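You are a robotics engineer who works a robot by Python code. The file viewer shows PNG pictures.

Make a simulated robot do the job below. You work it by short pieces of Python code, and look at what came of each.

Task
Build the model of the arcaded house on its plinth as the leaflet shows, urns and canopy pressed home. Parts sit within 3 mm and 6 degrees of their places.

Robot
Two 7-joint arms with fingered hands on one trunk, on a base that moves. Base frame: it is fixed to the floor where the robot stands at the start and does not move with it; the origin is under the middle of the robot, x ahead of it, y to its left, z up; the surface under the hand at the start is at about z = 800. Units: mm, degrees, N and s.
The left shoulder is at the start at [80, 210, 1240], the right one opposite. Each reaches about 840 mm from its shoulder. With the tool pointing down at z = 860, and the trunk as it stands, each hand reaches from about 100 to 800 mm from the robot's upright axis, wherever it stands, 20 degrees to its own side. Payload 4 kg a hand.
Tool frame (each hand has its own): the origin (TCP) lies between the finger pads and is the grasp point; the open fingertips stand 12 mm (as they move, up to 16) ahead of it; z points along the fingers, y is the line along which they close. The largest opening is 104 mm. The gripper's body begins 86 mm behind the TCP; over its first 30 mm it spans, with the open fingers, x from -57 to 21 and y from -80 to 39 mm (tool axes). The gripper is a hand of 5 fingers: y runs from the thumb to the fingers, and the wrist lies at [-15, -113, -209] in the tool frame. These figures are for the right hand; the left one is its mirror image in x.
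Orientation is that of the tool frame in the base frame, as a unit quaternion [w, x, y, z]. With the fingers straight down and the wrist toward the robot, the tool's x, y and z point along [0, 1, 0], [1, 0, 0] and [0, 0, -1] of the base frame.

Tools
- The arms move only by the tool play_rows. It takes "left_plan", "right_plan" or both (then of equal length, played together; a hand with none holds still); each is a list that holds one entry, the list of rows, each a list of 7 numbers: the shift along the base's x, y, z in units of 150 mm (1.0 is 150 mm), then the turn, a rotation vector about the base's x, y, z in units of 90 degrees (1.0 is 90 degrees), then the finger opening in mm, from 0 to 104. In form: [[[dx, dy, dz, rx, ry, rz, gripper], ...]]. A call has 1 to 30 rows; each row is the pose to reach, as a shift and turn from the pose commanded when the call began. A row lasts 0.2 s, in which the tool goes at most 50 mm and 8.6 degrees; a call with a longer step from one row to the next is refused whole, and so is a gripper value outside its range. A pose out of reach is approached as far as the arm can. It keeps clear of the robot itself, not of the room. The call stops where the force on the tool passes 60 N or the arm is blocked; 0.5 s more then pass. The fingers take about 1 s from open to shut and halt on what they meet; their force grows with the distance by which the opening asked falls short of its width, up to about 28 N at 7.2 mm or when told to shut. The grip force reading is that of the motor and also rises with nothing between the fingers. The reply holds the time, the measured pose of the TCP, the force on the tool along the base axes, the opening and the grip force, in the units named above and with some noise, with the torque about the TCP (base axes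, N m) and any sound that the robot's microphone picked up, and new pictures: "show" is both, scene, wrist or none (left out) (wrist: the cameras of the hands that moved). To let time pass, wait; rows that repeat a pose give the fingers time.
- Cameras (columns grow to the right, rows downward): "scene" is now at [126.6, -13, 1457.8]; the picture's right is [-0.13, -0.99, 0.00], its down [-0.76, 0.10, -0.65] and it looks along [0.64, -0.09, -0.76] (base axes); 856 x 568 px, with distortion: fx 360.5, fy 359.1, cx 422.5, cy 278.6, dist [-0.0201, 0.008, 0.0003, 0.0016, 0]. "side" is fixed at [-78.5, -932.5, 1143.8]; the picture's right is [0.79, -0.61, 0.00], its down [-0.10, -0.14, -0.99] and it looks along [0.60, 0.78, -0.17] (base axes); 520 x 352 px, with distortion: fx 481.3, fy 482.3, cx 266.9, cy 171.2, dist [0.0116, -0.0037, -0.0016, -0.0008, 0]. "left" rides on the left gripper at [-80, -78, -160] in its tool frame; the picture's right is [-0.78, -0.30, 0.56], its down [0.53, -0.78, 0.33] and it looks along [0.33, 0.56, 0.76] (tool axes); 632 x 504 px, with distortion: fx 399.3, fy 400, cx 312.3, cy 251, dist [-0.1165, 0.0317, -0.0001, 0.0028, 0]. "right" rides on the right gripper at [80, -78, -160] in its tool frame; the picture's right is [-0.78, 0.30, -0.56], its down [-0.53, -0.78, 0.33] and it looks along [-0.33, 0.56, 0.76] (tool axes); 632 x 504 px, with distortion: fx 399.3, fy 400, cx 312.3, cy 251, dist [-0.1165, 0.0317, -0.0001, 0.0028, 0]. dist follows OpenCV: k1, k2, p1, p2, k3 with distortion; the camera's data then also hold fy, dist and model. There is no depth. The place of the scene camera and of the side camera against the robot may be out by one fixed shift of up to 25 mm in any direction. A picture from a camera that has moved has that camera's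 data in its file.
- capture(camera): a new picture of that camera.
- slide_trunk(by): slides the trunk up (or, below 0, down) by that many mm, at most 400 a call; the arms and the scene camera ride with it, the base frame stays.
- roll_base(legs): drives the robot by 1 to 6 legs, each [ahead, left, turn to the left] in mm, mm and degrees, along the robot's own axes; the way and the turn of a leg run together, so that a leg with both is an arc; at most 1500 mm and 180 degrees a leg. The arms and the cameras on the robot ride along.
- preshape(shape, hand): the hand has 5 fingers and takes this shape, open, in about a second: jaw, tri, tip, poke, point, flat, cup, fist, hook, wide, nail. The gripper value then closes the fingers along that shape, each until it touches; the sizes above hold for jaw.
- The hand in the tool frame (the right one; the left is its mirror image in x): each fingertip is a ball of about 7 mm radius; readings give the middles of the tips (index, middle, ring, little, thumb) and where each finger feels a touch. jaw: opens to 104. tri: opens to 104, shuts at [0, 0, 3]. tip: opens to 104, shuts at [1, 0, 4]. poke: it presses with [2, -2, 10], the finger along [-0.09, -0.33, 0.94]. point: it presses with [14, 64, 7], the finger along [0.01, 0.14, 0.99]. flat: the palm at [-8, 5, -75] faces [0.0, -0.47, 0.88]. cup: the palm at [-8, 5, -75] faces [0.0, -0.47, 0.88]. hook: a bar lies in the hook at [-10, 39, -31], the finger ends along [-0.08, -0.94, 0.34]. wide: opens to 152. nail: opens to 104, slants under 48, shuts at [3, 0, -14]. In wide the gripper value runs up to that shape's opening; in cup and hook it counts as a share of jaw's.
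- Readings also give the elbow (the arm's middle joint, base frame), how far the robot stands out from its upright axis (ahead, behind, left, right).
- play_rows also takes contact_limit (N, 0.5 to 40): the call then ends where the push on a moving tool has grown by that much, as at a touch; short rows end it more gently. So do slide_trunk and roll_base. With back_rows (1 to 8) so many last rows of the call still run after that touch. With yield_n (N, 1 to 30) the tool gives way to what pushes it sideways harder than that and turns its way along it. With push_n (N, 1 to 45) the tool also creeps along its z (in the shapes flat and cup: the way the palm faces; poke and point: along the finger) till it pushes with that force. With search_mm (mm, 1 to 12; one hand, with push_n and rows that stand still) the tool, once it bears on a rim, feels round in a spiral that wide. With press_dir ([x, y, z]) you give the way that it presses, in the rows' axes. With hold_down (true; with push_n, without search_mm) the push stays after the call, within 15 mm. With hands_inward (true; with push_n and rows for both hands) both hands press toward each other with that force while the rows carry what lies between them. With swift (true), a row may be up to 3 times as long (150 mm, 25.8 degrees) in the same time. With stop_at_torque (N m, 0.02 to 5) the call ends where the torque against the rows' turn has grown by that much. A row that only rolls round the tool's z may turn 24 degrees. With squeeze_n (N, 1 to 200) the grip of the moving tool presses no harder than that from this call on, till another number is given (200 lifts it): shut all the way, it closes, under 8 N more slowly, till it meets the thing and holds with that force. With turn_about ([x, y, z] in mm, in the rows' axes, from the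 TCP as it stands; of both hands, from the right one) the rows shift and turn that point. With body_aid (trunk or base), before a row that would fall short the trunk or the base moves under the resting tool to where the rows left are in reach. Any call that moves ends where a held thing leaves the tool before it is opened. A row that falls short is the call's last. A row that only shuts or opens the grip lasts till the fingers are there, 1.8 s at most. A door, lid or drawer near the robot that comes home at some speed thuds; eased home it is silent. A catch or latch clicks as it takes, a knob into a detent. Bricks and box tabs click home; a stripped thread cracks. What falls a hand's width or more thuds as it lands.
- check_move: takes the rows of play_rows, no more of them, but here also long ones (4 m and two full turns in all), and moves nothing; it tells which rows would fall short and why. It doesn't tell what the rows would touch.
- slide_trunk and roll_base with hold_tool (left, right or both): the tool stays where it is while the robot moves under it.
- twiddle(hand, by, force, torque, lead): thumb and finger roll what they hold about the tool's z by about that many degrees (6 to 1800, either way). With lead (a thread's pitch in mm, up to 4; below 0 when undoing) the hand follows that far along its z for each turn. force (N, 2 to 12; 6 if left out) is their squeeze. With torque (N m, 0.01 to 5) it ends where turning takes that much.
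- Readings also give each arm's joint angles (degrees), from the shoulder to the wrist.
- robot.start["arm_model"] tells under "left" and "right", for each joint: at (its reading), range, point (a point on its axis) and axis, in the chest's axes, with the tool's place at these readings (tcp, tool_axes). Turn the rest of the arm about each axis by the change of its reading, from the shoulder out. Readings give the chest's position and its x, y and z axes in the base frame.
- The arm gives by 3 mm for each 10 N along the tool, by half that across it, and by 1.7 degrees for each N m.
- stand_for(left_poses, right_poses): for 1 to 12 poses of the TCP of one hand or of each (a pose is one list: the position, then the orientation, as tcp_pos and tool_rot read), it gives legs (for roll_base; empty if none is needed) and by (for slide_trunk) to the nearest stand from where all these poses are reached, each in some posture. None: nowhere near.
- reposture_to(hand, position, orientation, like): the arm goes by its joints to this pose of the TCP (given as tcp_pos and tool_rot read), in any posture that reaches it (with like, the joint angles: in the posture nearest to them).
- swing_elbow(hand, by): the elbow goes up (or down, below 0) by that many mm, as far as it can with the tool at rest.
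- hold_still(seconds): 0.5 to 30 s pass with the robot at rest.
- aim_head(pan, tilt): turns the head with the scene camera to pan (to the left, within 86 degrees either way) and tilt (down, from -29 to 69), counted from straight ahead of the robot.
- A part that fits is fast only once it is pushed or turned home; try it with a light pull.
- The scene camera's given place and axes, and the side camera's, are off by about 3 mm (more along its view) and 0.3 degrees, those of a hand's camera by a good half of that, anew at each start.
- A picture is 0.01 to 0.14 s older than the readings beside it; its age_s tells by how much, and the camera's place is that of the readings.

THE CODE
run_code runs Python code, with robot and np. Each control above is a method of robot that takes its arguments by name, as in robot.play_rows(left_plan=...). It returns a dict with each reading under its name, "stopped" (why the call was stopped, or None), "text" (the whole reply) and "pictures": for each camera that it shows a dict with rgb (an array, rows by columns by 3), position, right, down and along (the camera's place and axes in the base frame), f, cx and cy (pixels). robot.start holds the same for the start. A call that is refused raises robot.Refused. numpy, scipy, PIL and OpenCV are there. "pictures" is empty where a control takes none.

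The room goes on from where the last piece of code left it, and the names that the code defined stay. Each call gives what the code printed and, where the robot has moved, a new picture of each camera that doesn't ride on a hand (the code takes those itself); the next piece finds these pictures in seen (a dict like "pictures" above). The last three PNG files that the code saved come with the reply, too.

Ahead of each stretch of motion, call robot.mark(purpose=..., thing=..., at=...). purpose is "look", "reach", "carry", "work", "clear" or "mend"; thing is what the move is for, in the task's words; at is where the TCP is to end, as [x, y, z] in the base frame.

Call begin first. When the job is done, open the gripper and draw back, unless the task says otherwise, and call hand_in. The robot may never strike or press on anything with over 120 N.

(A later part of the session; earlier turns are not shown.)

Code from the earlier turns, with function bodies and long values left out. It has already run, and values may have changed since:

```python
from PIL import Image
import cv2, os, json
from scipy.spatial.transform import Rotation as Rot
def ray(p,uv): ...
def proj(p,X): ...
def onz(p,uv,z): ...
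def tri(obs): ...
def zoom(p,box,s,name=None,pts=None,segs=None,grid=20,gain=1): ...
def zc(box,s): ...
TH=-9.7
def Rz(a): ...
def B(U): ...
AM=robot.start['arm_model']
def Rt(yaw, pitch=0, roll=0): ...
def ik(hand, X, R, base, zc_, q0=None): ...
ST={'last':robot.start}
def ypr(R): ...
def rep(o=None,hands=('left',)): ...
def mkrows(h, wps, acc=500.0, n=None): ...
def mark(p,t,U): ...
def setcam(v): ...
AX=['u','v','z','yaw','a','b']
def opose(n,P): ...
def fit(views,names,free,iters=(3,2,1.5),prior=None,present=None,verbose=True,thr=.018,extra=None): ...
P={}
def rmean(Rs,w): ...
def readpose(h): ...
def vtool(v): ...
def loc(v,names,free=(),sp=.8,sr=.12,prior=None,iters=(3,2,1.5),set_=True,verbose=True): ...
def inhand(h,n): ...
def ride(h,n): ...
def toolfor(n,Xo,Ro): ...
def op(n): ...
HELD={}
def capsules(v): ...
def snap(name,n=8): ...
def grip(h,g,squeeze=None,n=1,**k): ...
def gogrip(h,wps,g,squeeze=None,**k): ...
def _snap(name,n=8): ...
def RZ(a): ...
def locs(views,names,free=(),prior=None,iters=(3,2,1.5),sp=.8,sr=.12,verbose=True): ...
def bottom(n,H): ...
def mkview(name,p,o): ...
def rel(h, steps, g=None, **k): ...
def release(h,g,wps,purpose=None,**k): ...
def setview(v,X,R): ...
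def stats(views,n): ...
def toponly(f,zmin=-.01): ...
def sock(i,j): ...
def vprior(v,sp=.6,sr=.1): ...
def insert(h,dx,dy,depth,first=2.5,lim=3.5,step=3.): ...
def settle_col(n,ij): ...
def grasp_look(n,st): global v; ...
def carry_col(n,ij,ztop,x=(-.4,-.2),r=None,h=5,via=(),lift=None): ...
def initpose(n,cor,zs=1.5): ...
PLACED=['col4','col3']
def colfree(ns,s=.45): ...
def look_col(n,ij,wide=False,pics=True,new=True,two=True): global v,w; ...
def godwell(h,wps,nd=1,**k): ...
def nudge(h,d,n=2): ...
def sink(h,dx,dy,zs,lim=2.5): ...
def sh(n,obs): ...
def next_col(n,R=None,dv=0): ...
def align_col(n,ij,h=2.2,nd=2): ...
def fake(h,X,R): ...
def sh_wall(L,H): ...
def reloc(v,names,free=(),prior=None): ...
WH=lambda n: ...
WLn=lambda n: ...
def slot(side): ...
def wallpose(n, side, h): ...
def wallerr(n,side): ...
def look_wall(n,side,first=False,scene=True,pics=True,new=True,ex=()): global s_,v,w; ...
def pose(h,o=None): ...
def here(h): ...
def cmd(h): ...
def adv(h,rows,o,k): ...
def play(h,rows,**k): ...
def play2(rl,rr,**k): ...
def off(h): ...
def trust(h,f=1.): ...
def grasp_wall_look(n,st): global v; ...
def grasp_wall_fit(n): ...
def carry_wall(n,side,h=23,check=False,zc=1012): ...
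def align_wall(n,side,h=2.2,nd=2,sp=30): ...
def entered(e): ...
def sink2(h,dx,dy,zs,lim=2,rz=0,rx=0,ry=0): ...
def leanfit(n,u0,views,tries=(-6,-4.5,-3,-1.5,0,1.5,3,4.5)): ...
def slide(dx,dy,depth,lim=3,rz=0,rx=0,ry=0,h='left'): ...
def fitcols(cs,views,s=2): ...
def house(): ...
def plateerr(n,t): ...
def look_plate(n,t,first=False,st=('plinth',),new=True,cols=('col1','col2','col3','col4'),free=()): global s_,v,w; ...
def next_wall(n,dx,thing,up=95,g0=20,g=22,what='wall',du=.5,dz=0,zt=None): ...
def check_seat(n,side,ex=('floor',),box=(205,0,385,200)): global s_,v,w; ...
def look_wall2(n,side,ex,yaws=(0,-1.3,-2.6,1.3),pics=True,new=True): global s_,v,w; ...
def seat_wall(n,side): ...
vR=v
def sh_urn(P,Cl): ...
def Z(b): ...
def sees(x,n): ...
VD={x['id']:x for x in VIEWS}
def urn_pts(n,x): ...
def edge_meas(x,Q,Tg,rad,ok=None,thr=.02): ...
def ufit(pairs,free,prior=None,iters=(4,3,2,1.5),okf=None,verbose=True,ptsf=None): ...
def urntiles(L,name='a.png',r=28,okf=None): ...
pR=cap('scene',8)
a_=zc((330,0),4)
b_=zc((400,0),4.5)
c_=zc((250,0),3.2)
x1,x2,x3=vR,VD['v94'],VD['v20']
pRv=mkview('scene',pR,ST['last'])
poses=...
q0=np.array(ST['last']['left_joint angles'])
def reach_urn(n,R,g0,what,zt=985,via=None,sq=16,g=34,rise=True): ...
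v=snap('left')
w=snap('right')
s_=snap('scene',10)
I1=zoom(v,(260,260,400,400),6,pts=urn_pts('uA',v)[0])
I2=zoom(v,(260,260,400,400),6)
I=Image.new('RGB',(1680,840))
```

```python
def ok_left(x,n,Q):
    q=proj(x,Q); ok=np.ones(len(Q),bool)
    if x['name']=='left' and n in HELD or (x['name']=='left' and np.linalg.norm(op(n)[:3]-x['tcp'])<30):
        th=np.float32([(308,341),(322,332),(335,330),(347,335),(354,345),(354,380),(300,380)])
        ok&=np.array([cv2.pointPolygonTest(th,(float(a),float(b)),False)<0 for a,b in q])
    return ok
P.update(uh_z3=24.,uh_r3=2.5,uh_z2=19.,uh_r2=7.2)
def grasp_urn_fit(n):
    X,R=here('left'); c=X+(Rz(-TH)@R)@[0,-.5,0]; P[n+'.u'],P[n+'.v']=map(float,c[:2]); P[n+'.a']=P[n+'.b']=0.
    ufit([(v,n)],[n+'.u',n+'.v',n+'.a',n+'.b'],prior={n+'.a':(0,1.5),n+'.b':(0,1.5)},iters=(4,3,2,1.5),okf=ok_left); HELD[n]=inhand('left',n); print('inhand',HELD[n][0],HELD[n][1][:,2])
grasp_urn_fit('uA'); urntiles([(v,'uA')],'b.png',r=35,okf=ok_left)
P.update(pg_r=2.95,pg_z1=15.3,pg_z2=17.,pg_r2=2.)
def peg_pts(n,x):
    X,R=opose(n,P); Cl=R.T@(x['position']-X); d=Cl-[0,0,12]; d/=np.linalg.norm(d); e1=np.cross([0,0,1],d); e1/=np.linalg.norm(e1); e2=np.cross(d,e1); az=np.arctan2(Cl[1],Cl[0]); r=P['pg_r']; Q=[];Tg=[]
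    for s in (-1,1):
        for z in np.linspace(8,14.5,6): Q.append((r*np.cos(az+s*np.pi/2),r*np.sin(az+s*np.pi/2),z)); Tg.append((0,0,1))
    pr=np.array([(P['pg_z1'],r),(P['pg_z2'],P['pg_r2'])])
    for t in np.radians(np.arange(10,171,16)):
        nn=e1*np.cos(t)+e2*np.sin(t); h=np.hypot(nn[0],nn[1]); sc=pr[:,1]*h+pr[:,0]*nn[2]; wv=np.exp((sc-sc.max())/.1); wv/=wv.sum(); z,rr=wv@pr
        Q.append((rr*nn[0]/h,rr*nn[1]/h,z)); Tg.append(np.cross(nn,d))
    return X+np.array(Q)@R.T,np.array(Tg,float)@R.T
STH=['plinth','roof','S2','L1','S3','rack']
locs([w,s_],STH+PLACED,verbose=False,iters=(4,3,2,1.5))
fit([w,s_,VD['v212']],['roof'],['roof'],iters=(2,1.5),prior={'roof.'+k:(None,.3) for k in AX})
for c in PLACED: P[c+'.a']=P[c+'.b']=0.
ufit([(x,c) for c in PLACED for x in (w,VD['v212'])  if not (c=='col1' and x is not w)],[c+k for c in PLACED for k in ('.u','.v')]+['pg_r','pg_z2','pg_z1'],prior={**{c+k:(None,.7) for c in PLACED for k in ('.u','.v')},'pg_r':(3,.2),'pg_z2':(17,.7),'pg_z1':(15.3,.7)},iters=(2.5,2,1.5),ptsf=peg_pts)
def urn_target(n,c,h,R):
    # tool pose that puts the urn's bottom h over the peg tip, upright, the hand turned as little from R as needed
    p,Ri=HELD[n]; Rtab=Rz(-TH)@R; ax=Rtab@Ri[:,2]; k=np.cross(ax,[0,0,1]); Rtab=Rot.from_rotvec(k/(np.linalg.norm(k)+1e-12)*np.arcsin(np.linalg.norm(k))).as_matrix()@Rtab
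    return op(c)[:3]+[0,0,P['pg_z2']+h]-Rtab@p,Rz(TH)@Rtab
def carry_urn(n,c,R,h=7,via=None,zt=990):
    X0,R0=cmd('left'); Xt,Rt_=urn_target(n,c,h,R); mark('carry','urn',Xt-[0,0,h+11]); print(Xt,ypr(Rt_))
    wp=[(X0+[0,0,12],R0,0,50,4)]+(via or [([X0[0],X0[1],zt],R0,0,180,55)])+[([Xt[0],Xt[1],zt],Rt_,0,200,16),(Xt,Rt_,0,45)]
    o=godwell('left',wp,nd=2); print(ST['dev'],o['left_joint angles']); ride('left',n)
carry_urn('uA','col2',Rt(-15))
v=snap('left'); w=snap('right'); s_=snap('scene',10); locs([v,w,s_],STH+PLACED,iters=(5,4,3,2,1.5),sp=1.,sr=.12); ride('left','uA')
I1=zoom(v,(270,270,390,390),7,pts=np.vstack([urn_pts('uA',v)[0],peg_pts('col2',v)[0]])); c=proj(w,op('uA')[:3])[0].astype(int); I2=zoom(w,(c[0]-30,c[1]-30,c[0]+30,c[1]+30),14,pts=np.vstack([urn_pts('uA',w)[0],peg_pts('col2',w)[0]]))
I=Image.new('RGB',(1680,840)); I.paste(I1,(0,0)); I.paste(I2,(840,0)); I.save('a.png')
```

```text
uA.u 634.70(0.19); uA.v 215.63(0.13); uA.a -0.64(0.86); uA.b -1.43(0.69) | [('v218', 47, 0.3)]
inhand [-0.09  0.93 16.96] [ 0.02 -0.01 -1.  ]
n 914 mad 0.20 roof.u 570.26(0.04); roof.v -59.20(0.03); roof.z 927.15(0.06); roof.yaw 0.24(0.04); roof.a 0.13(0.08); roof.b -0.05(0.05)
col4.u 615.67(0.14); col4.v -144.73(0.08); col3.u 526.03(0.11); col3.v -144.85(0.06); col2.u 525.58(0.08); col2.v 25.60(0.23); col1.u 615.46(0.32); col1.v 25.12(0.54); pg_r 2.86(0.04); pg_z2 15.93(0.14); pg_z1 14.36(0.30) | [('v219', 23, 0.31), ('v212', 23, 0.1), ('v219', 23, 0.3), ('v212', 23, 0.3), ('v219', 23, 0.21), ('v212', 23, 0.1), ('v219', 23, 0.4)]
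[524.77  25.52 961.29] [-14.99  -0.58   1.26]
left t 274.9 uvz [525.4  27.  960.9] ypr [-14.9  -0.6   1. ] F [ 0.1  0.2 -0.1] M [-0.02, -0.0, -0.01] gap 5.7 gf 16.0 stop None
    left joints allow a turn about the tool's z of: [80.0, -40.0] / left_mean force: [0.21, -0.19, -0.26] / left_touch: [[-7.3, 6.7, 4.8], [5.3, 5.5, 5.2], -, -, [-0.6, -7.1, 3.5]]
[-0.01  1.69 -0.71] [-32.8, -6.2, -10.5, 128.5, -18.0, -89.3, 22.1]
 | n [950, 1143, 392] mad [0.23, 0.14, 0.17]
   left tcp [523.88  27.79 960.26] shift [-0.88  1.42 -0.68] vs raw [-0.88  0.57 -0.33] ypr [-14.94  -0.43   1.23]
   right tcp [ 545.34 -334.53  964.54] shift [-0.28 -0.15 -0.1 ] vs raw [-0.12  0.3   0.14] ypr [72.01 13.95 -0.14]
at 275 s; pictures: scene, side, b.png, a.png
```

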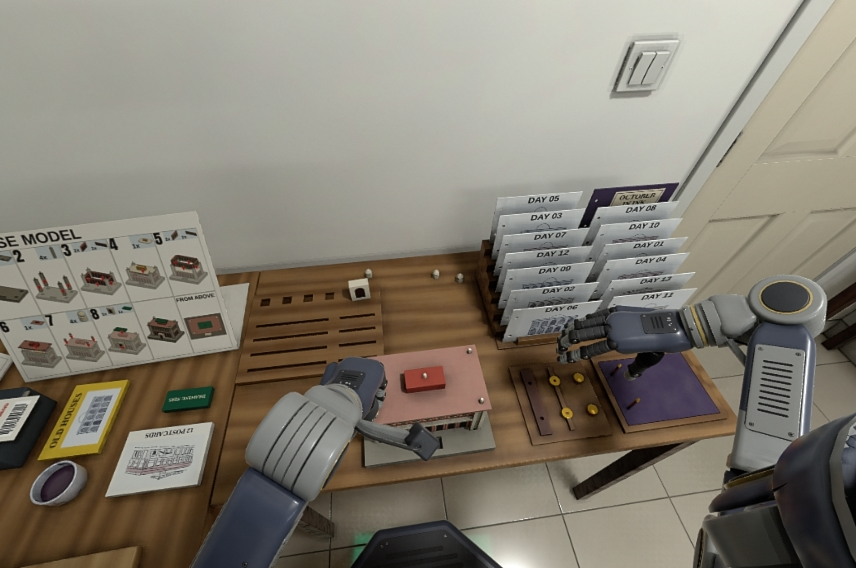

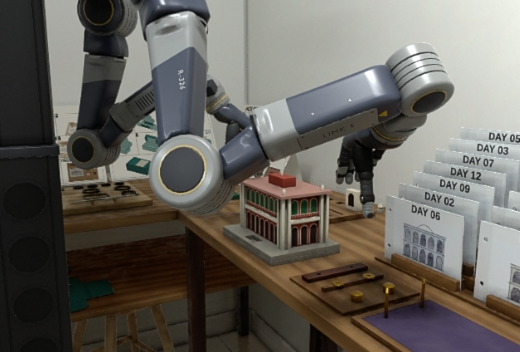

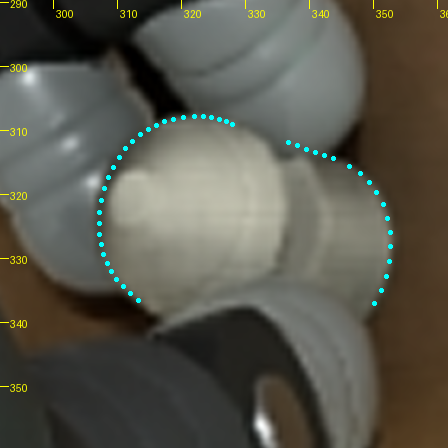

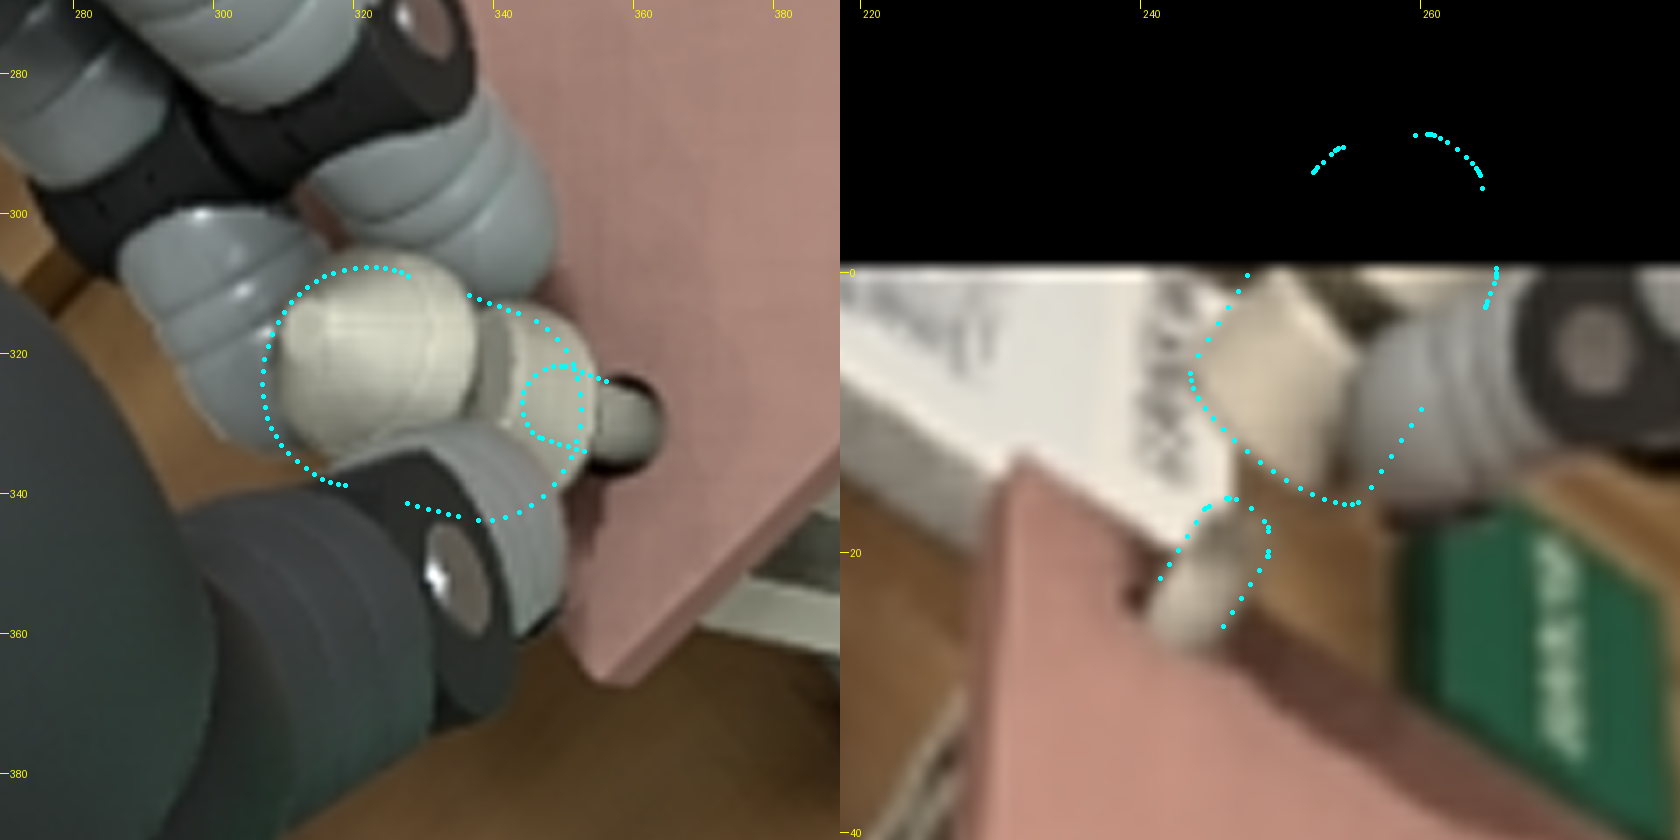

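```python
def seg_occ(x,Q,caps):
    C=x['position']; ok=np.ones(len(Q),bool)
    for A,Bq,r_ in caps:
        for t_ in np.linspace(0,1,8):
            c=A+(Bq-A)*t_; d=Q-C; L=np.linalg.norm(d,axis=1); d=d/L[:,None]; s=d@(c-C); dist=np.linalg.norm(C+d*s[:,None]-c,axis=1)
            ok&=~((dist<r_)&(s<L+2))
    return ok
def fingers(x):
    o=x['o']; X,R=(v['tcp'],v['Rt']); out=[]
    for i,k in ((0,(-10,42,-72)),(1,(10,42,-72)),(4,(-2,-40,-75))):
        t_=np.array(o['left_fingertips'][i]); k=np.array(k,float); out.append((X+R@t_,X+R@(t_+(k-t_)*.5),8.2))
    return out
def ok_urn(x,n,Q):
    if x['name']=='left': return ok_left(x,n,Q)
    return seg_occ(x,Q,fingers(x))
def look_urn(n,c,new=True,two=True,wide=False,pics=True):
    global v,w,s_
    if new:
        v=snap('left'); w=snap('right'); s_=snap('scene',10); locs([v,w,s_],STH+PLACED,iters=(5,4,3,2,1.5) if wide else (3,2,1.5),sp=1.,sr=.12,verbose=False)
    ride('left',n); ks=[n+k for k in ('.u','.v','.z','.a','.b')]
    sg=(1.2,1.2,.8,3,3) if wide else (.5,.5,.4,1.5,1.5)
    ufit([(v,n)]+([(w,n)] if two else []),ks,prior={k:(None,s) for k,s in zip(ks,sg)},iters=(4,3,2,1.5) if wide else (2.5,2,1.5),okf=ok_urn)
    HELD[n]=inhand('left',n); X,R=opose(n,P); e=X-op(c)[:3]-[0,0,P['pg_z2']]; print('tcp',v['tcp'],'inhand',HELD[n][0],'err',e,'tilt',np.degrees(R[:2,2]))
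    if pics:
        Q=urn_pts(n,v)[0]; I1=zoom(v,(280,280,380,380),8,pts=Q[ok_urn(v,n,Q)]); q=proj(w,X)[0].astype(int); Q=urn_pts(n,w)[0]
        I2=zoom(w,(q[0]-30,q[1]-34,q[0]+30,q[1]+26),13.3,pts=np.vstack([Q[ok_urn(w,n,Q)],peg_pts(c,w)[0]]))
        I=Image.new('RGB',(1600,800)); I.paste(I1,(0,0)); I.paste(I2,(800,0)); I.save('a.png')
    return e,np.degrees(R[:2,2])
e,tl=look_urn('uA','col2',new=False,wide=True); off('left')
# the hole in the roof and the peg's foot as the left camera sees them
Xr,Rr=opose('roof',P); ring=[Xr+Rr@[-45+4*np.cos(a),85+4*np.sin(a),0] for a in np.linspace(0,6.28,24)]; foot=[op('col2')[:3]+[2.9*np.cos(a),2.9*np.sin(a),5.8] for a in np.linspace(0,6.28,24)]
zoom(v,(335,305,385,355),16,'b.png',pts=np.vstack([ring,foot]))
```

```text
uA.u 523.95(0.22); uA.v 26.37(0.14); uA.z 943.88(0.25); uA.a 1.56(0.98); uA.b 1.12(0.73) | [('v221', 48, 0.21), ('v222', 23, 0.35)]
tcp [523.88  27.79 960.26] inhand [-1.7   0.55 16.34] err [-1.63  0.78  6.56] tilt [ 1.22 -1.49]
actual-cmd [-0.89  2.27 -1.04] [-0.07 -0.13  0.06]
at 275 s; pictures: a.png, b.png
```

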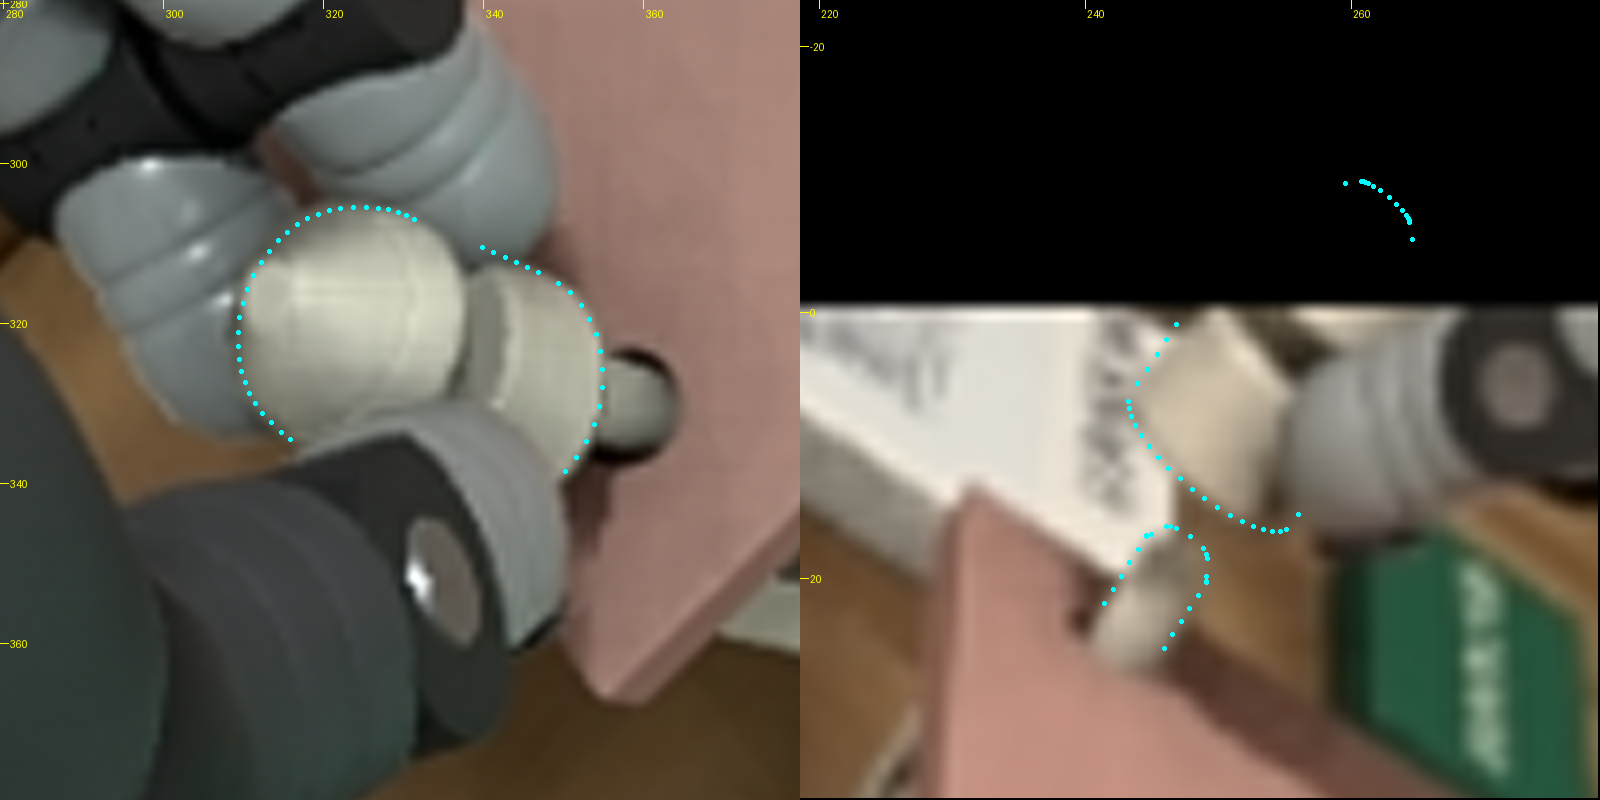

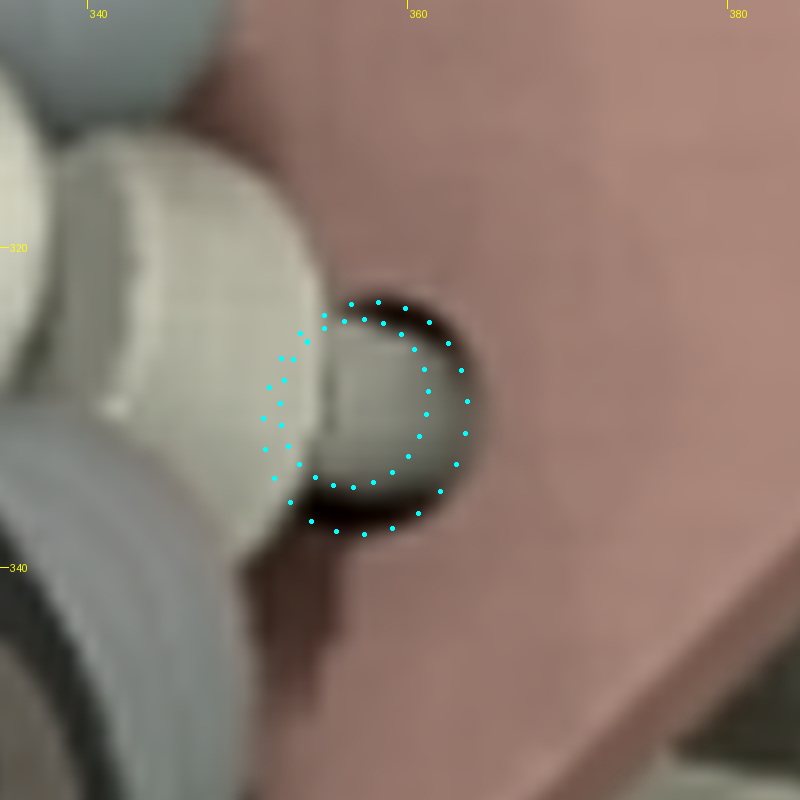

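```python
P['col2.v']-=.25
trust('left',.85); Xt,Rt_=urn_target('uA','col2',1.6,cmd('left')[1]); print(Xt,ypr(Rt_))
o=godwell('left',[(Xt,Rt_,0,20)],nd=3)
e,tl=look_urn('uA','col2'); off('left')
```

```text
[525.16  27.19 955.25] [-14.94   1.13   0.1 ]
left t 276.2 uvz [525.9  27.7 955.8] ypr [-15.    1.1   0.2] F [-0.1  0.1 -0.8] M [0.03, -0.0, 0.01] gap 5.7 gf 16.0 stop None
    left joints allow a turn about the tool's z of: [90.0, -50.0] / left_mean force: [-0.33, 0.07, -0.01] / left_touch: [[-6.8, 7.2, 5.1], [4.8, 4.7, 5.2], -, -, [-1.5, -5.5, 2.7]]
uA.u 526.02(0.17); uA.v 25.30(0.12); uA.z 939.53(0.21); uA.a 0.51(0.80); uA.b -0.30(0.63) | [('v224', 51, 0.18), ('v225', 25, 0.38)]
tcp [525.55  27.12 956.03] inhand [-1.72  0.57 16.5 ] err [ 0.44 -0.04  2.21] tilt [0.57 0.16]
actual-cmd [ 0.39 -0.07  0.78] [ 0.19 -0.12 -0.05]
at 276 s; pictures: scene, side, a.png
```

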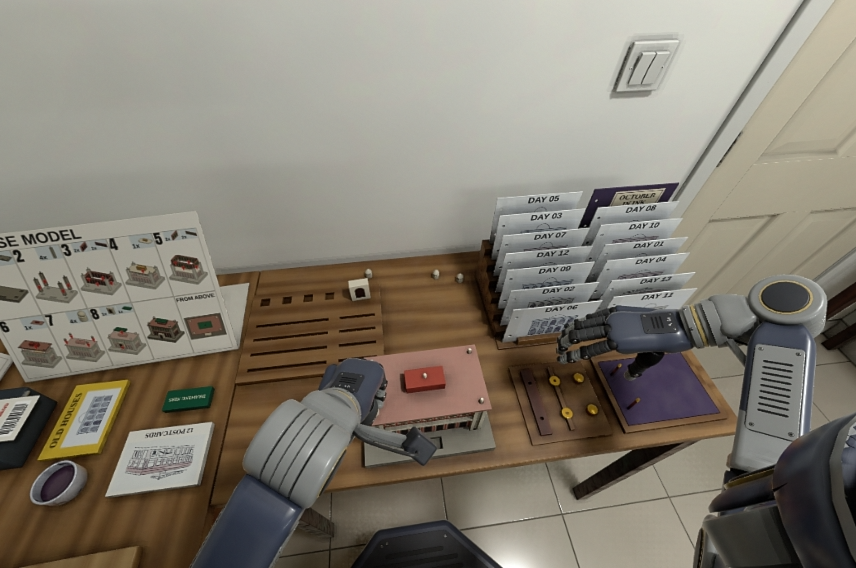

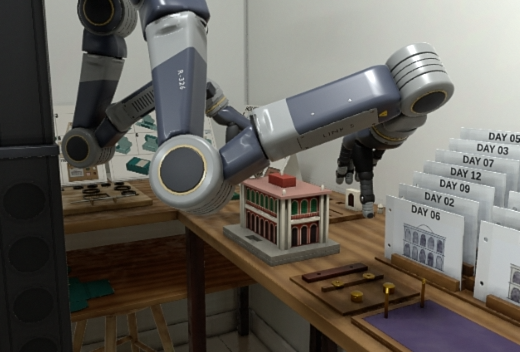

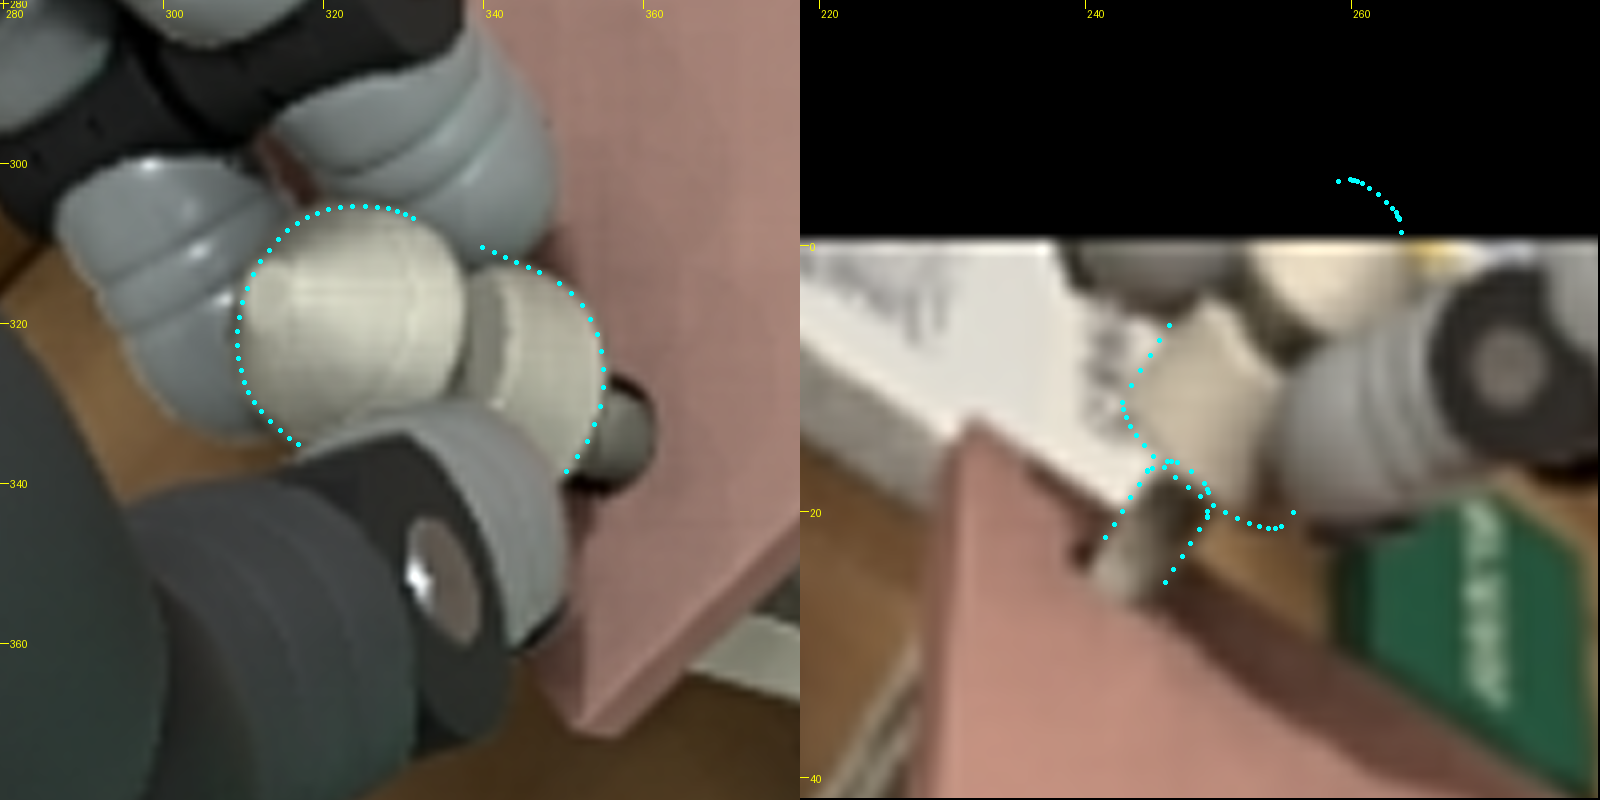

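```python
mark('work','urn',cmd('left')[0]-[0,0,12.4])
o=sink2('left',-.4,0,[1,2.2,3.4,4.6,6,7.5,9,10.5,11.5,12.4],lim=4)
e,tl=look_urn('uA','col2',wide=True); off('left'); print('gap to roof',op('uA')[2]-P['roof.z'])
```

```text
left t 278.6 uvz [525.8  27.7 945.9] ypr [-14.9   1.3   0.3] F [0.1 0.  2.8] M [-0.03, -0.01, 0.04] gap 4.6 gf 15.7 stop None
    left joints allow a turn about the tool's z of: [90.0, -50.0] / left_touch: [[-6.5, 6.4, 4.8], [5.6, 4.0, 9.1], -, -, [-0.8, -6.1, 2.9]]
uA.u 525.88(0.21); uA.v 25.52(0.14); uA.z 928.75(0.17); uA.a 4.05(0.92); uA.b -4.81(0.86) | [('v227', 52, 0.29), ('v228', 39, 0.3)]
tcp [525.87  27.53 944.99] inhand [-2.06  0.09 16.23] err [ 0.3   0.17 -8.58] tilt [5.14 3.6 ]
actual-cmd [1.11 0.35 2.14] [ 0.17 -0.48  0.03]
gap to roof 1.5968339073767766
at 279 s; pictures: scene, side, a.png
```

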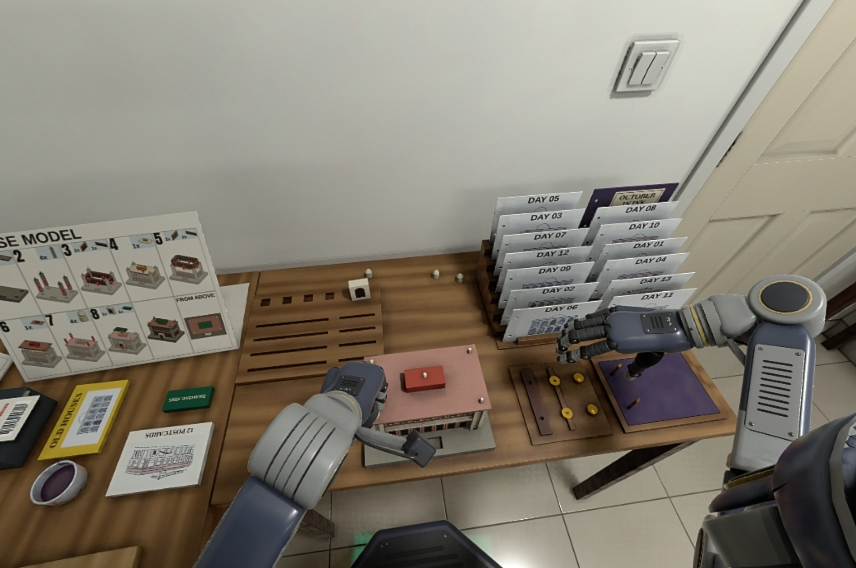

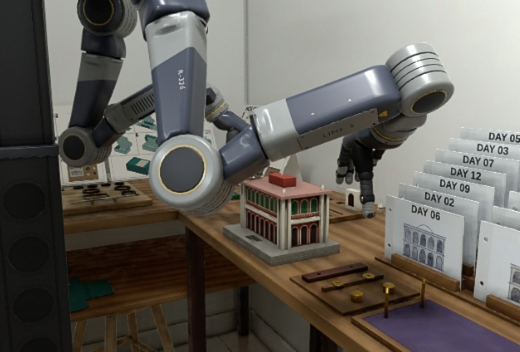

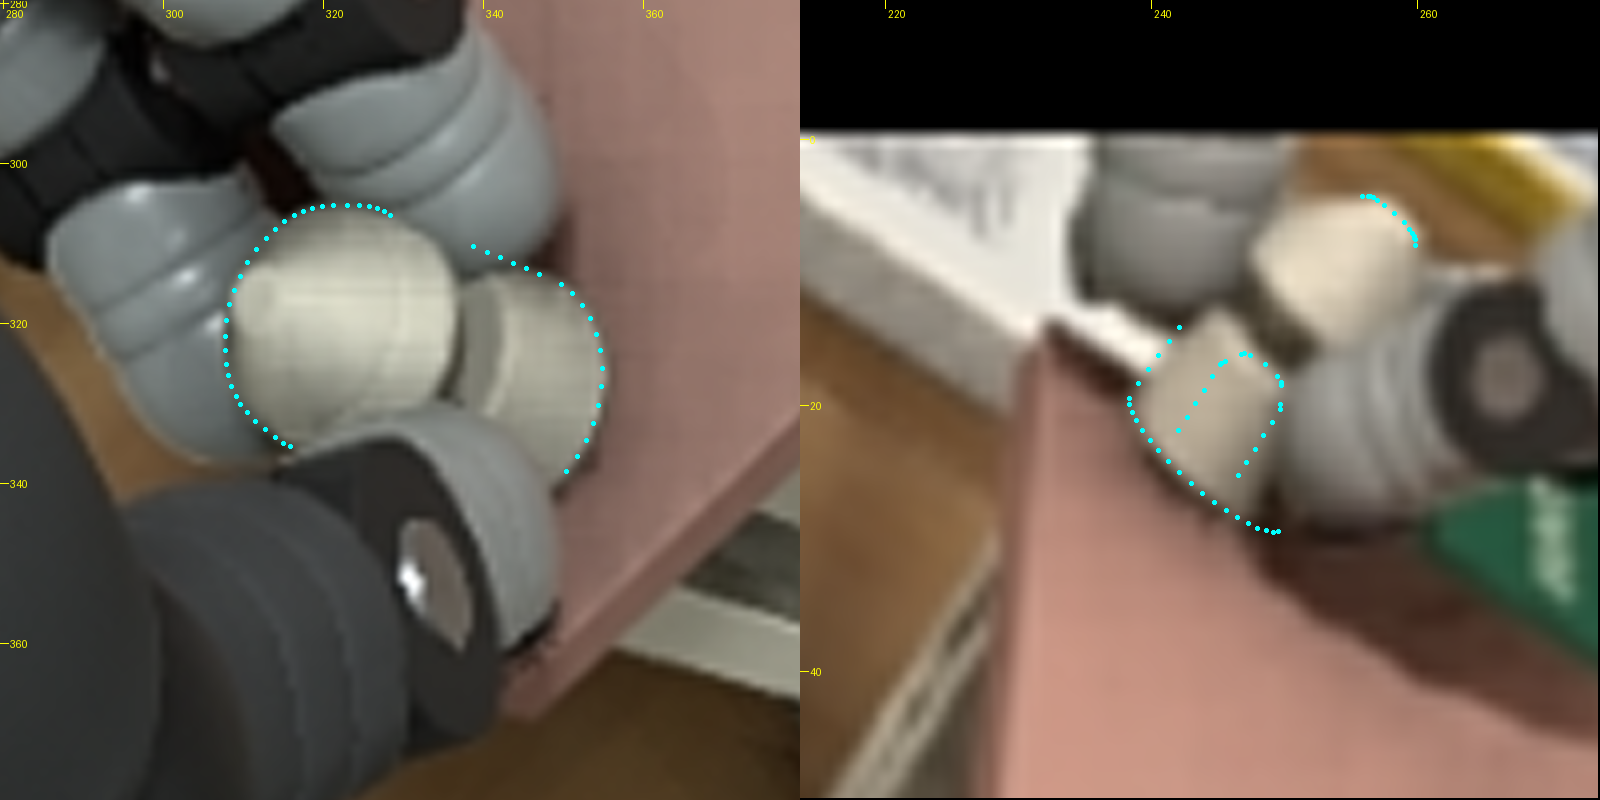

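```python
o=rel('left',[(-.8*min(1,z/2),-.5*min(1,z/2),-z) for z in (1,2,3,4,5,6,7,8)],contact_limit=12,squeeze_n=26)
print(o['text'][-400:] if 'sound' in o['text'] else 'no sound line'); print(o['left_fingertips'])
e,tl=look_urn('uA','col2',wide=True); off('left'); print('gap to roof',op('uA')[2]-P['roof.z'])
```

```text
left t 280.8 uvz [521.3  27.5 941.7] ypr [-15.    1.3   0.1] F [-9.   4.5  8.1] M [-0.04, -0.12, 0.04] gap 0.0 gf 26.4 stop None
    left joints allow a turn about the tool's z of: [90.0, -50.0] / left_touch: [-, -, -, -, [-1.4, 9.6, -4.0]]
no sound line
[[-7.0, -5.3, -2.1], [9.9, -7.1, -3.1], [25.7, -4.9, -65.4], [36.6, -5.9, -69.7], [-0.9, 9.4, -3.6]]
uA.u 521.93(0.27); uA.v 26.34(0.21); uA.z 925.59(0.32); uA.a 3.72(2.15); uA.b -4.36(1.62) | [('v230', 24, 0.52), ('v231', 26, 0.58)]
tcp [521.02  27.97 940.79] inhand [-1.39  0.94 15.22] err [ -3.65   1.   -11.73] tilt [4.72 3.24]
actual-cmd [-2.95  1.28  5.94] [ 0.04 -0.24 -0.11]
gap to roof -1.5614333925029769
at 281 s; pictures: scene, side, a.png
```

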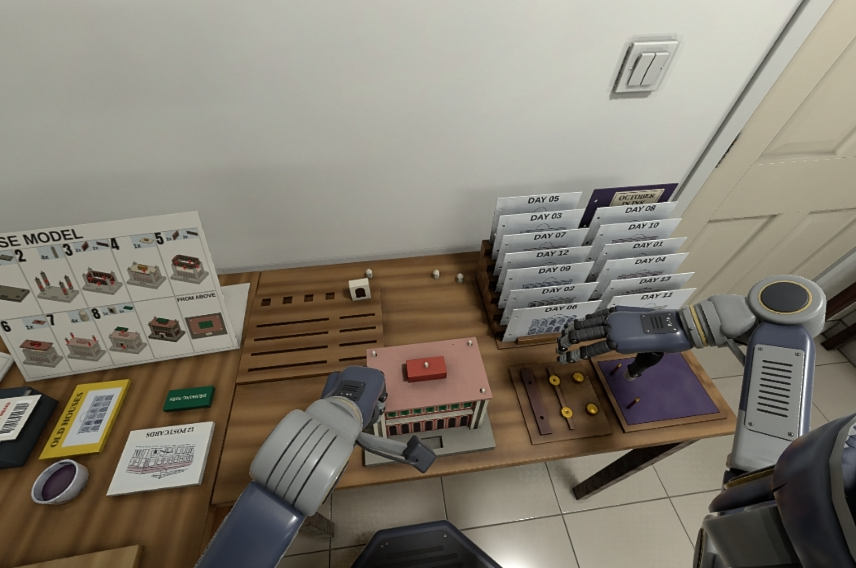

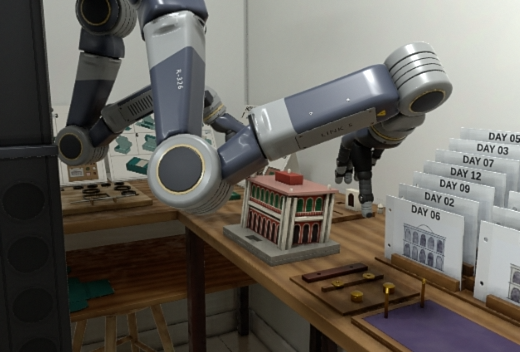

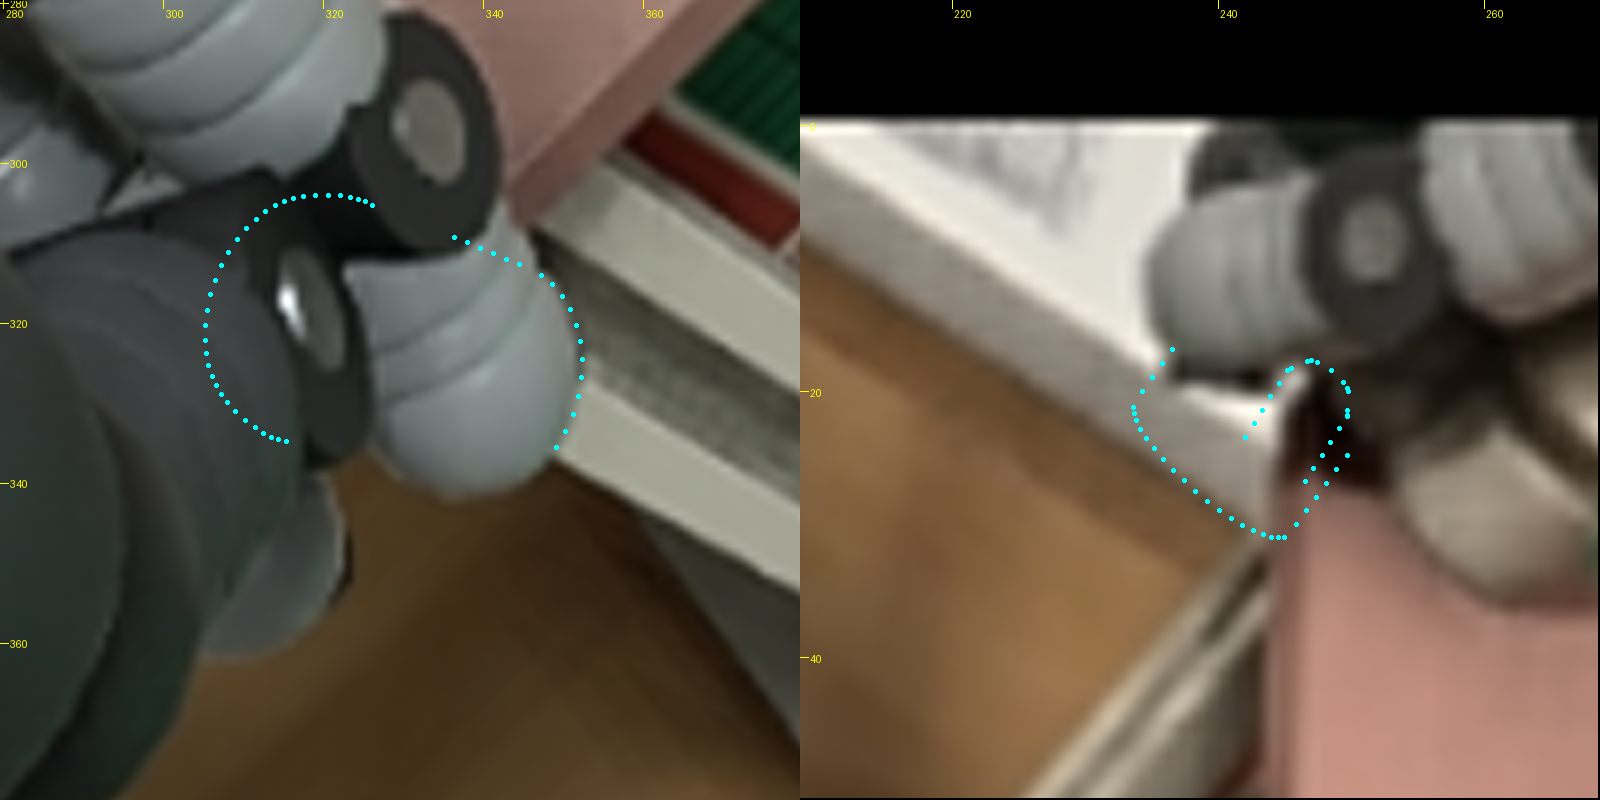

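```python
print(ST['last']['text'])
zoom(w,(170,0,390,280),4.2,'a.png'); zoom(v,(180,60,632,504),2.4,'b.png'); sd=snap('side',16); zoom(sd,(210,130,350,280),7,'c.png')
```

```text
time: 280.8
left_tcp_pos: [518.5, -60.7, 941.7]
left_tool_rot: [0.009, 0.842, 0.54, 0.007]
left_contact_force: [-8.1, 6.0, 8.1]
left_moment: [-0.06, -0.11, 0.04]
left_finger_gap: 0.0
left_finger_force: 26.4
left_shape: tri
left_fingertips: [[-7.0, -5.3, -2.1], [9.9, -7.1, -3.1], [25.7, -4.9, -65.4], [36.6, -5.9, -69.7], [-0.9, 9.4, -3.6]]
left_touch: [-, -, -, -, [-1.4, 9.6, -4.0]]
left_joint angles: [-36.2, -11.5, -7.2, 126.8, -18.5, -80.8, 24.7]
left_elbow: [254.7, 207.9, 1000.6]
right_tcp_pos: [480.5, -420.9, 964.8]
right_tool_rot: [0.03, 0.236, 0.964, 0.118]
right_contact_force: [-0.8, 0.2, 0.8]
right_moment: [-0.03, 0.01, 0.03]
right_finger_gap: 103.5
right_finger_force: 0.0
right_shape: jaw
right_fingertips: [[5.9, 58.2, 3.2], [-11.0, 58.8, 3.9], [-28.0, 58.4, -0.4], [-42.8, 56.4, -19.7], [0.8, -59.3, 2.0]]
right_joint angles: [88.0, 28.4, -50.9, 92.9, 78.2, -113.2, -82.4]
right_elbow: [206.2, -392.7, 1018.3]
left joints allow a turn about the tool's z of: [90.0, -50.0]
trunk travel left (down, up): [-665.0, 175.0]
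robot x, y, heading: [196.3, -46.4, -9.2]
stands out: [408.0, 270.0, 332.0, 539.0]
chest position: [194.3, -45.5, 1290.9]
chest axes: [[0.9868, -0.162, 0.0008], [0.162, 0.9868, 0.0001], [-0.0008, 0.0, 1.0]]
head pan, tilt: [-7.7, 49.7]
at 281 s; pictures: a.png, b.png, c.png
```

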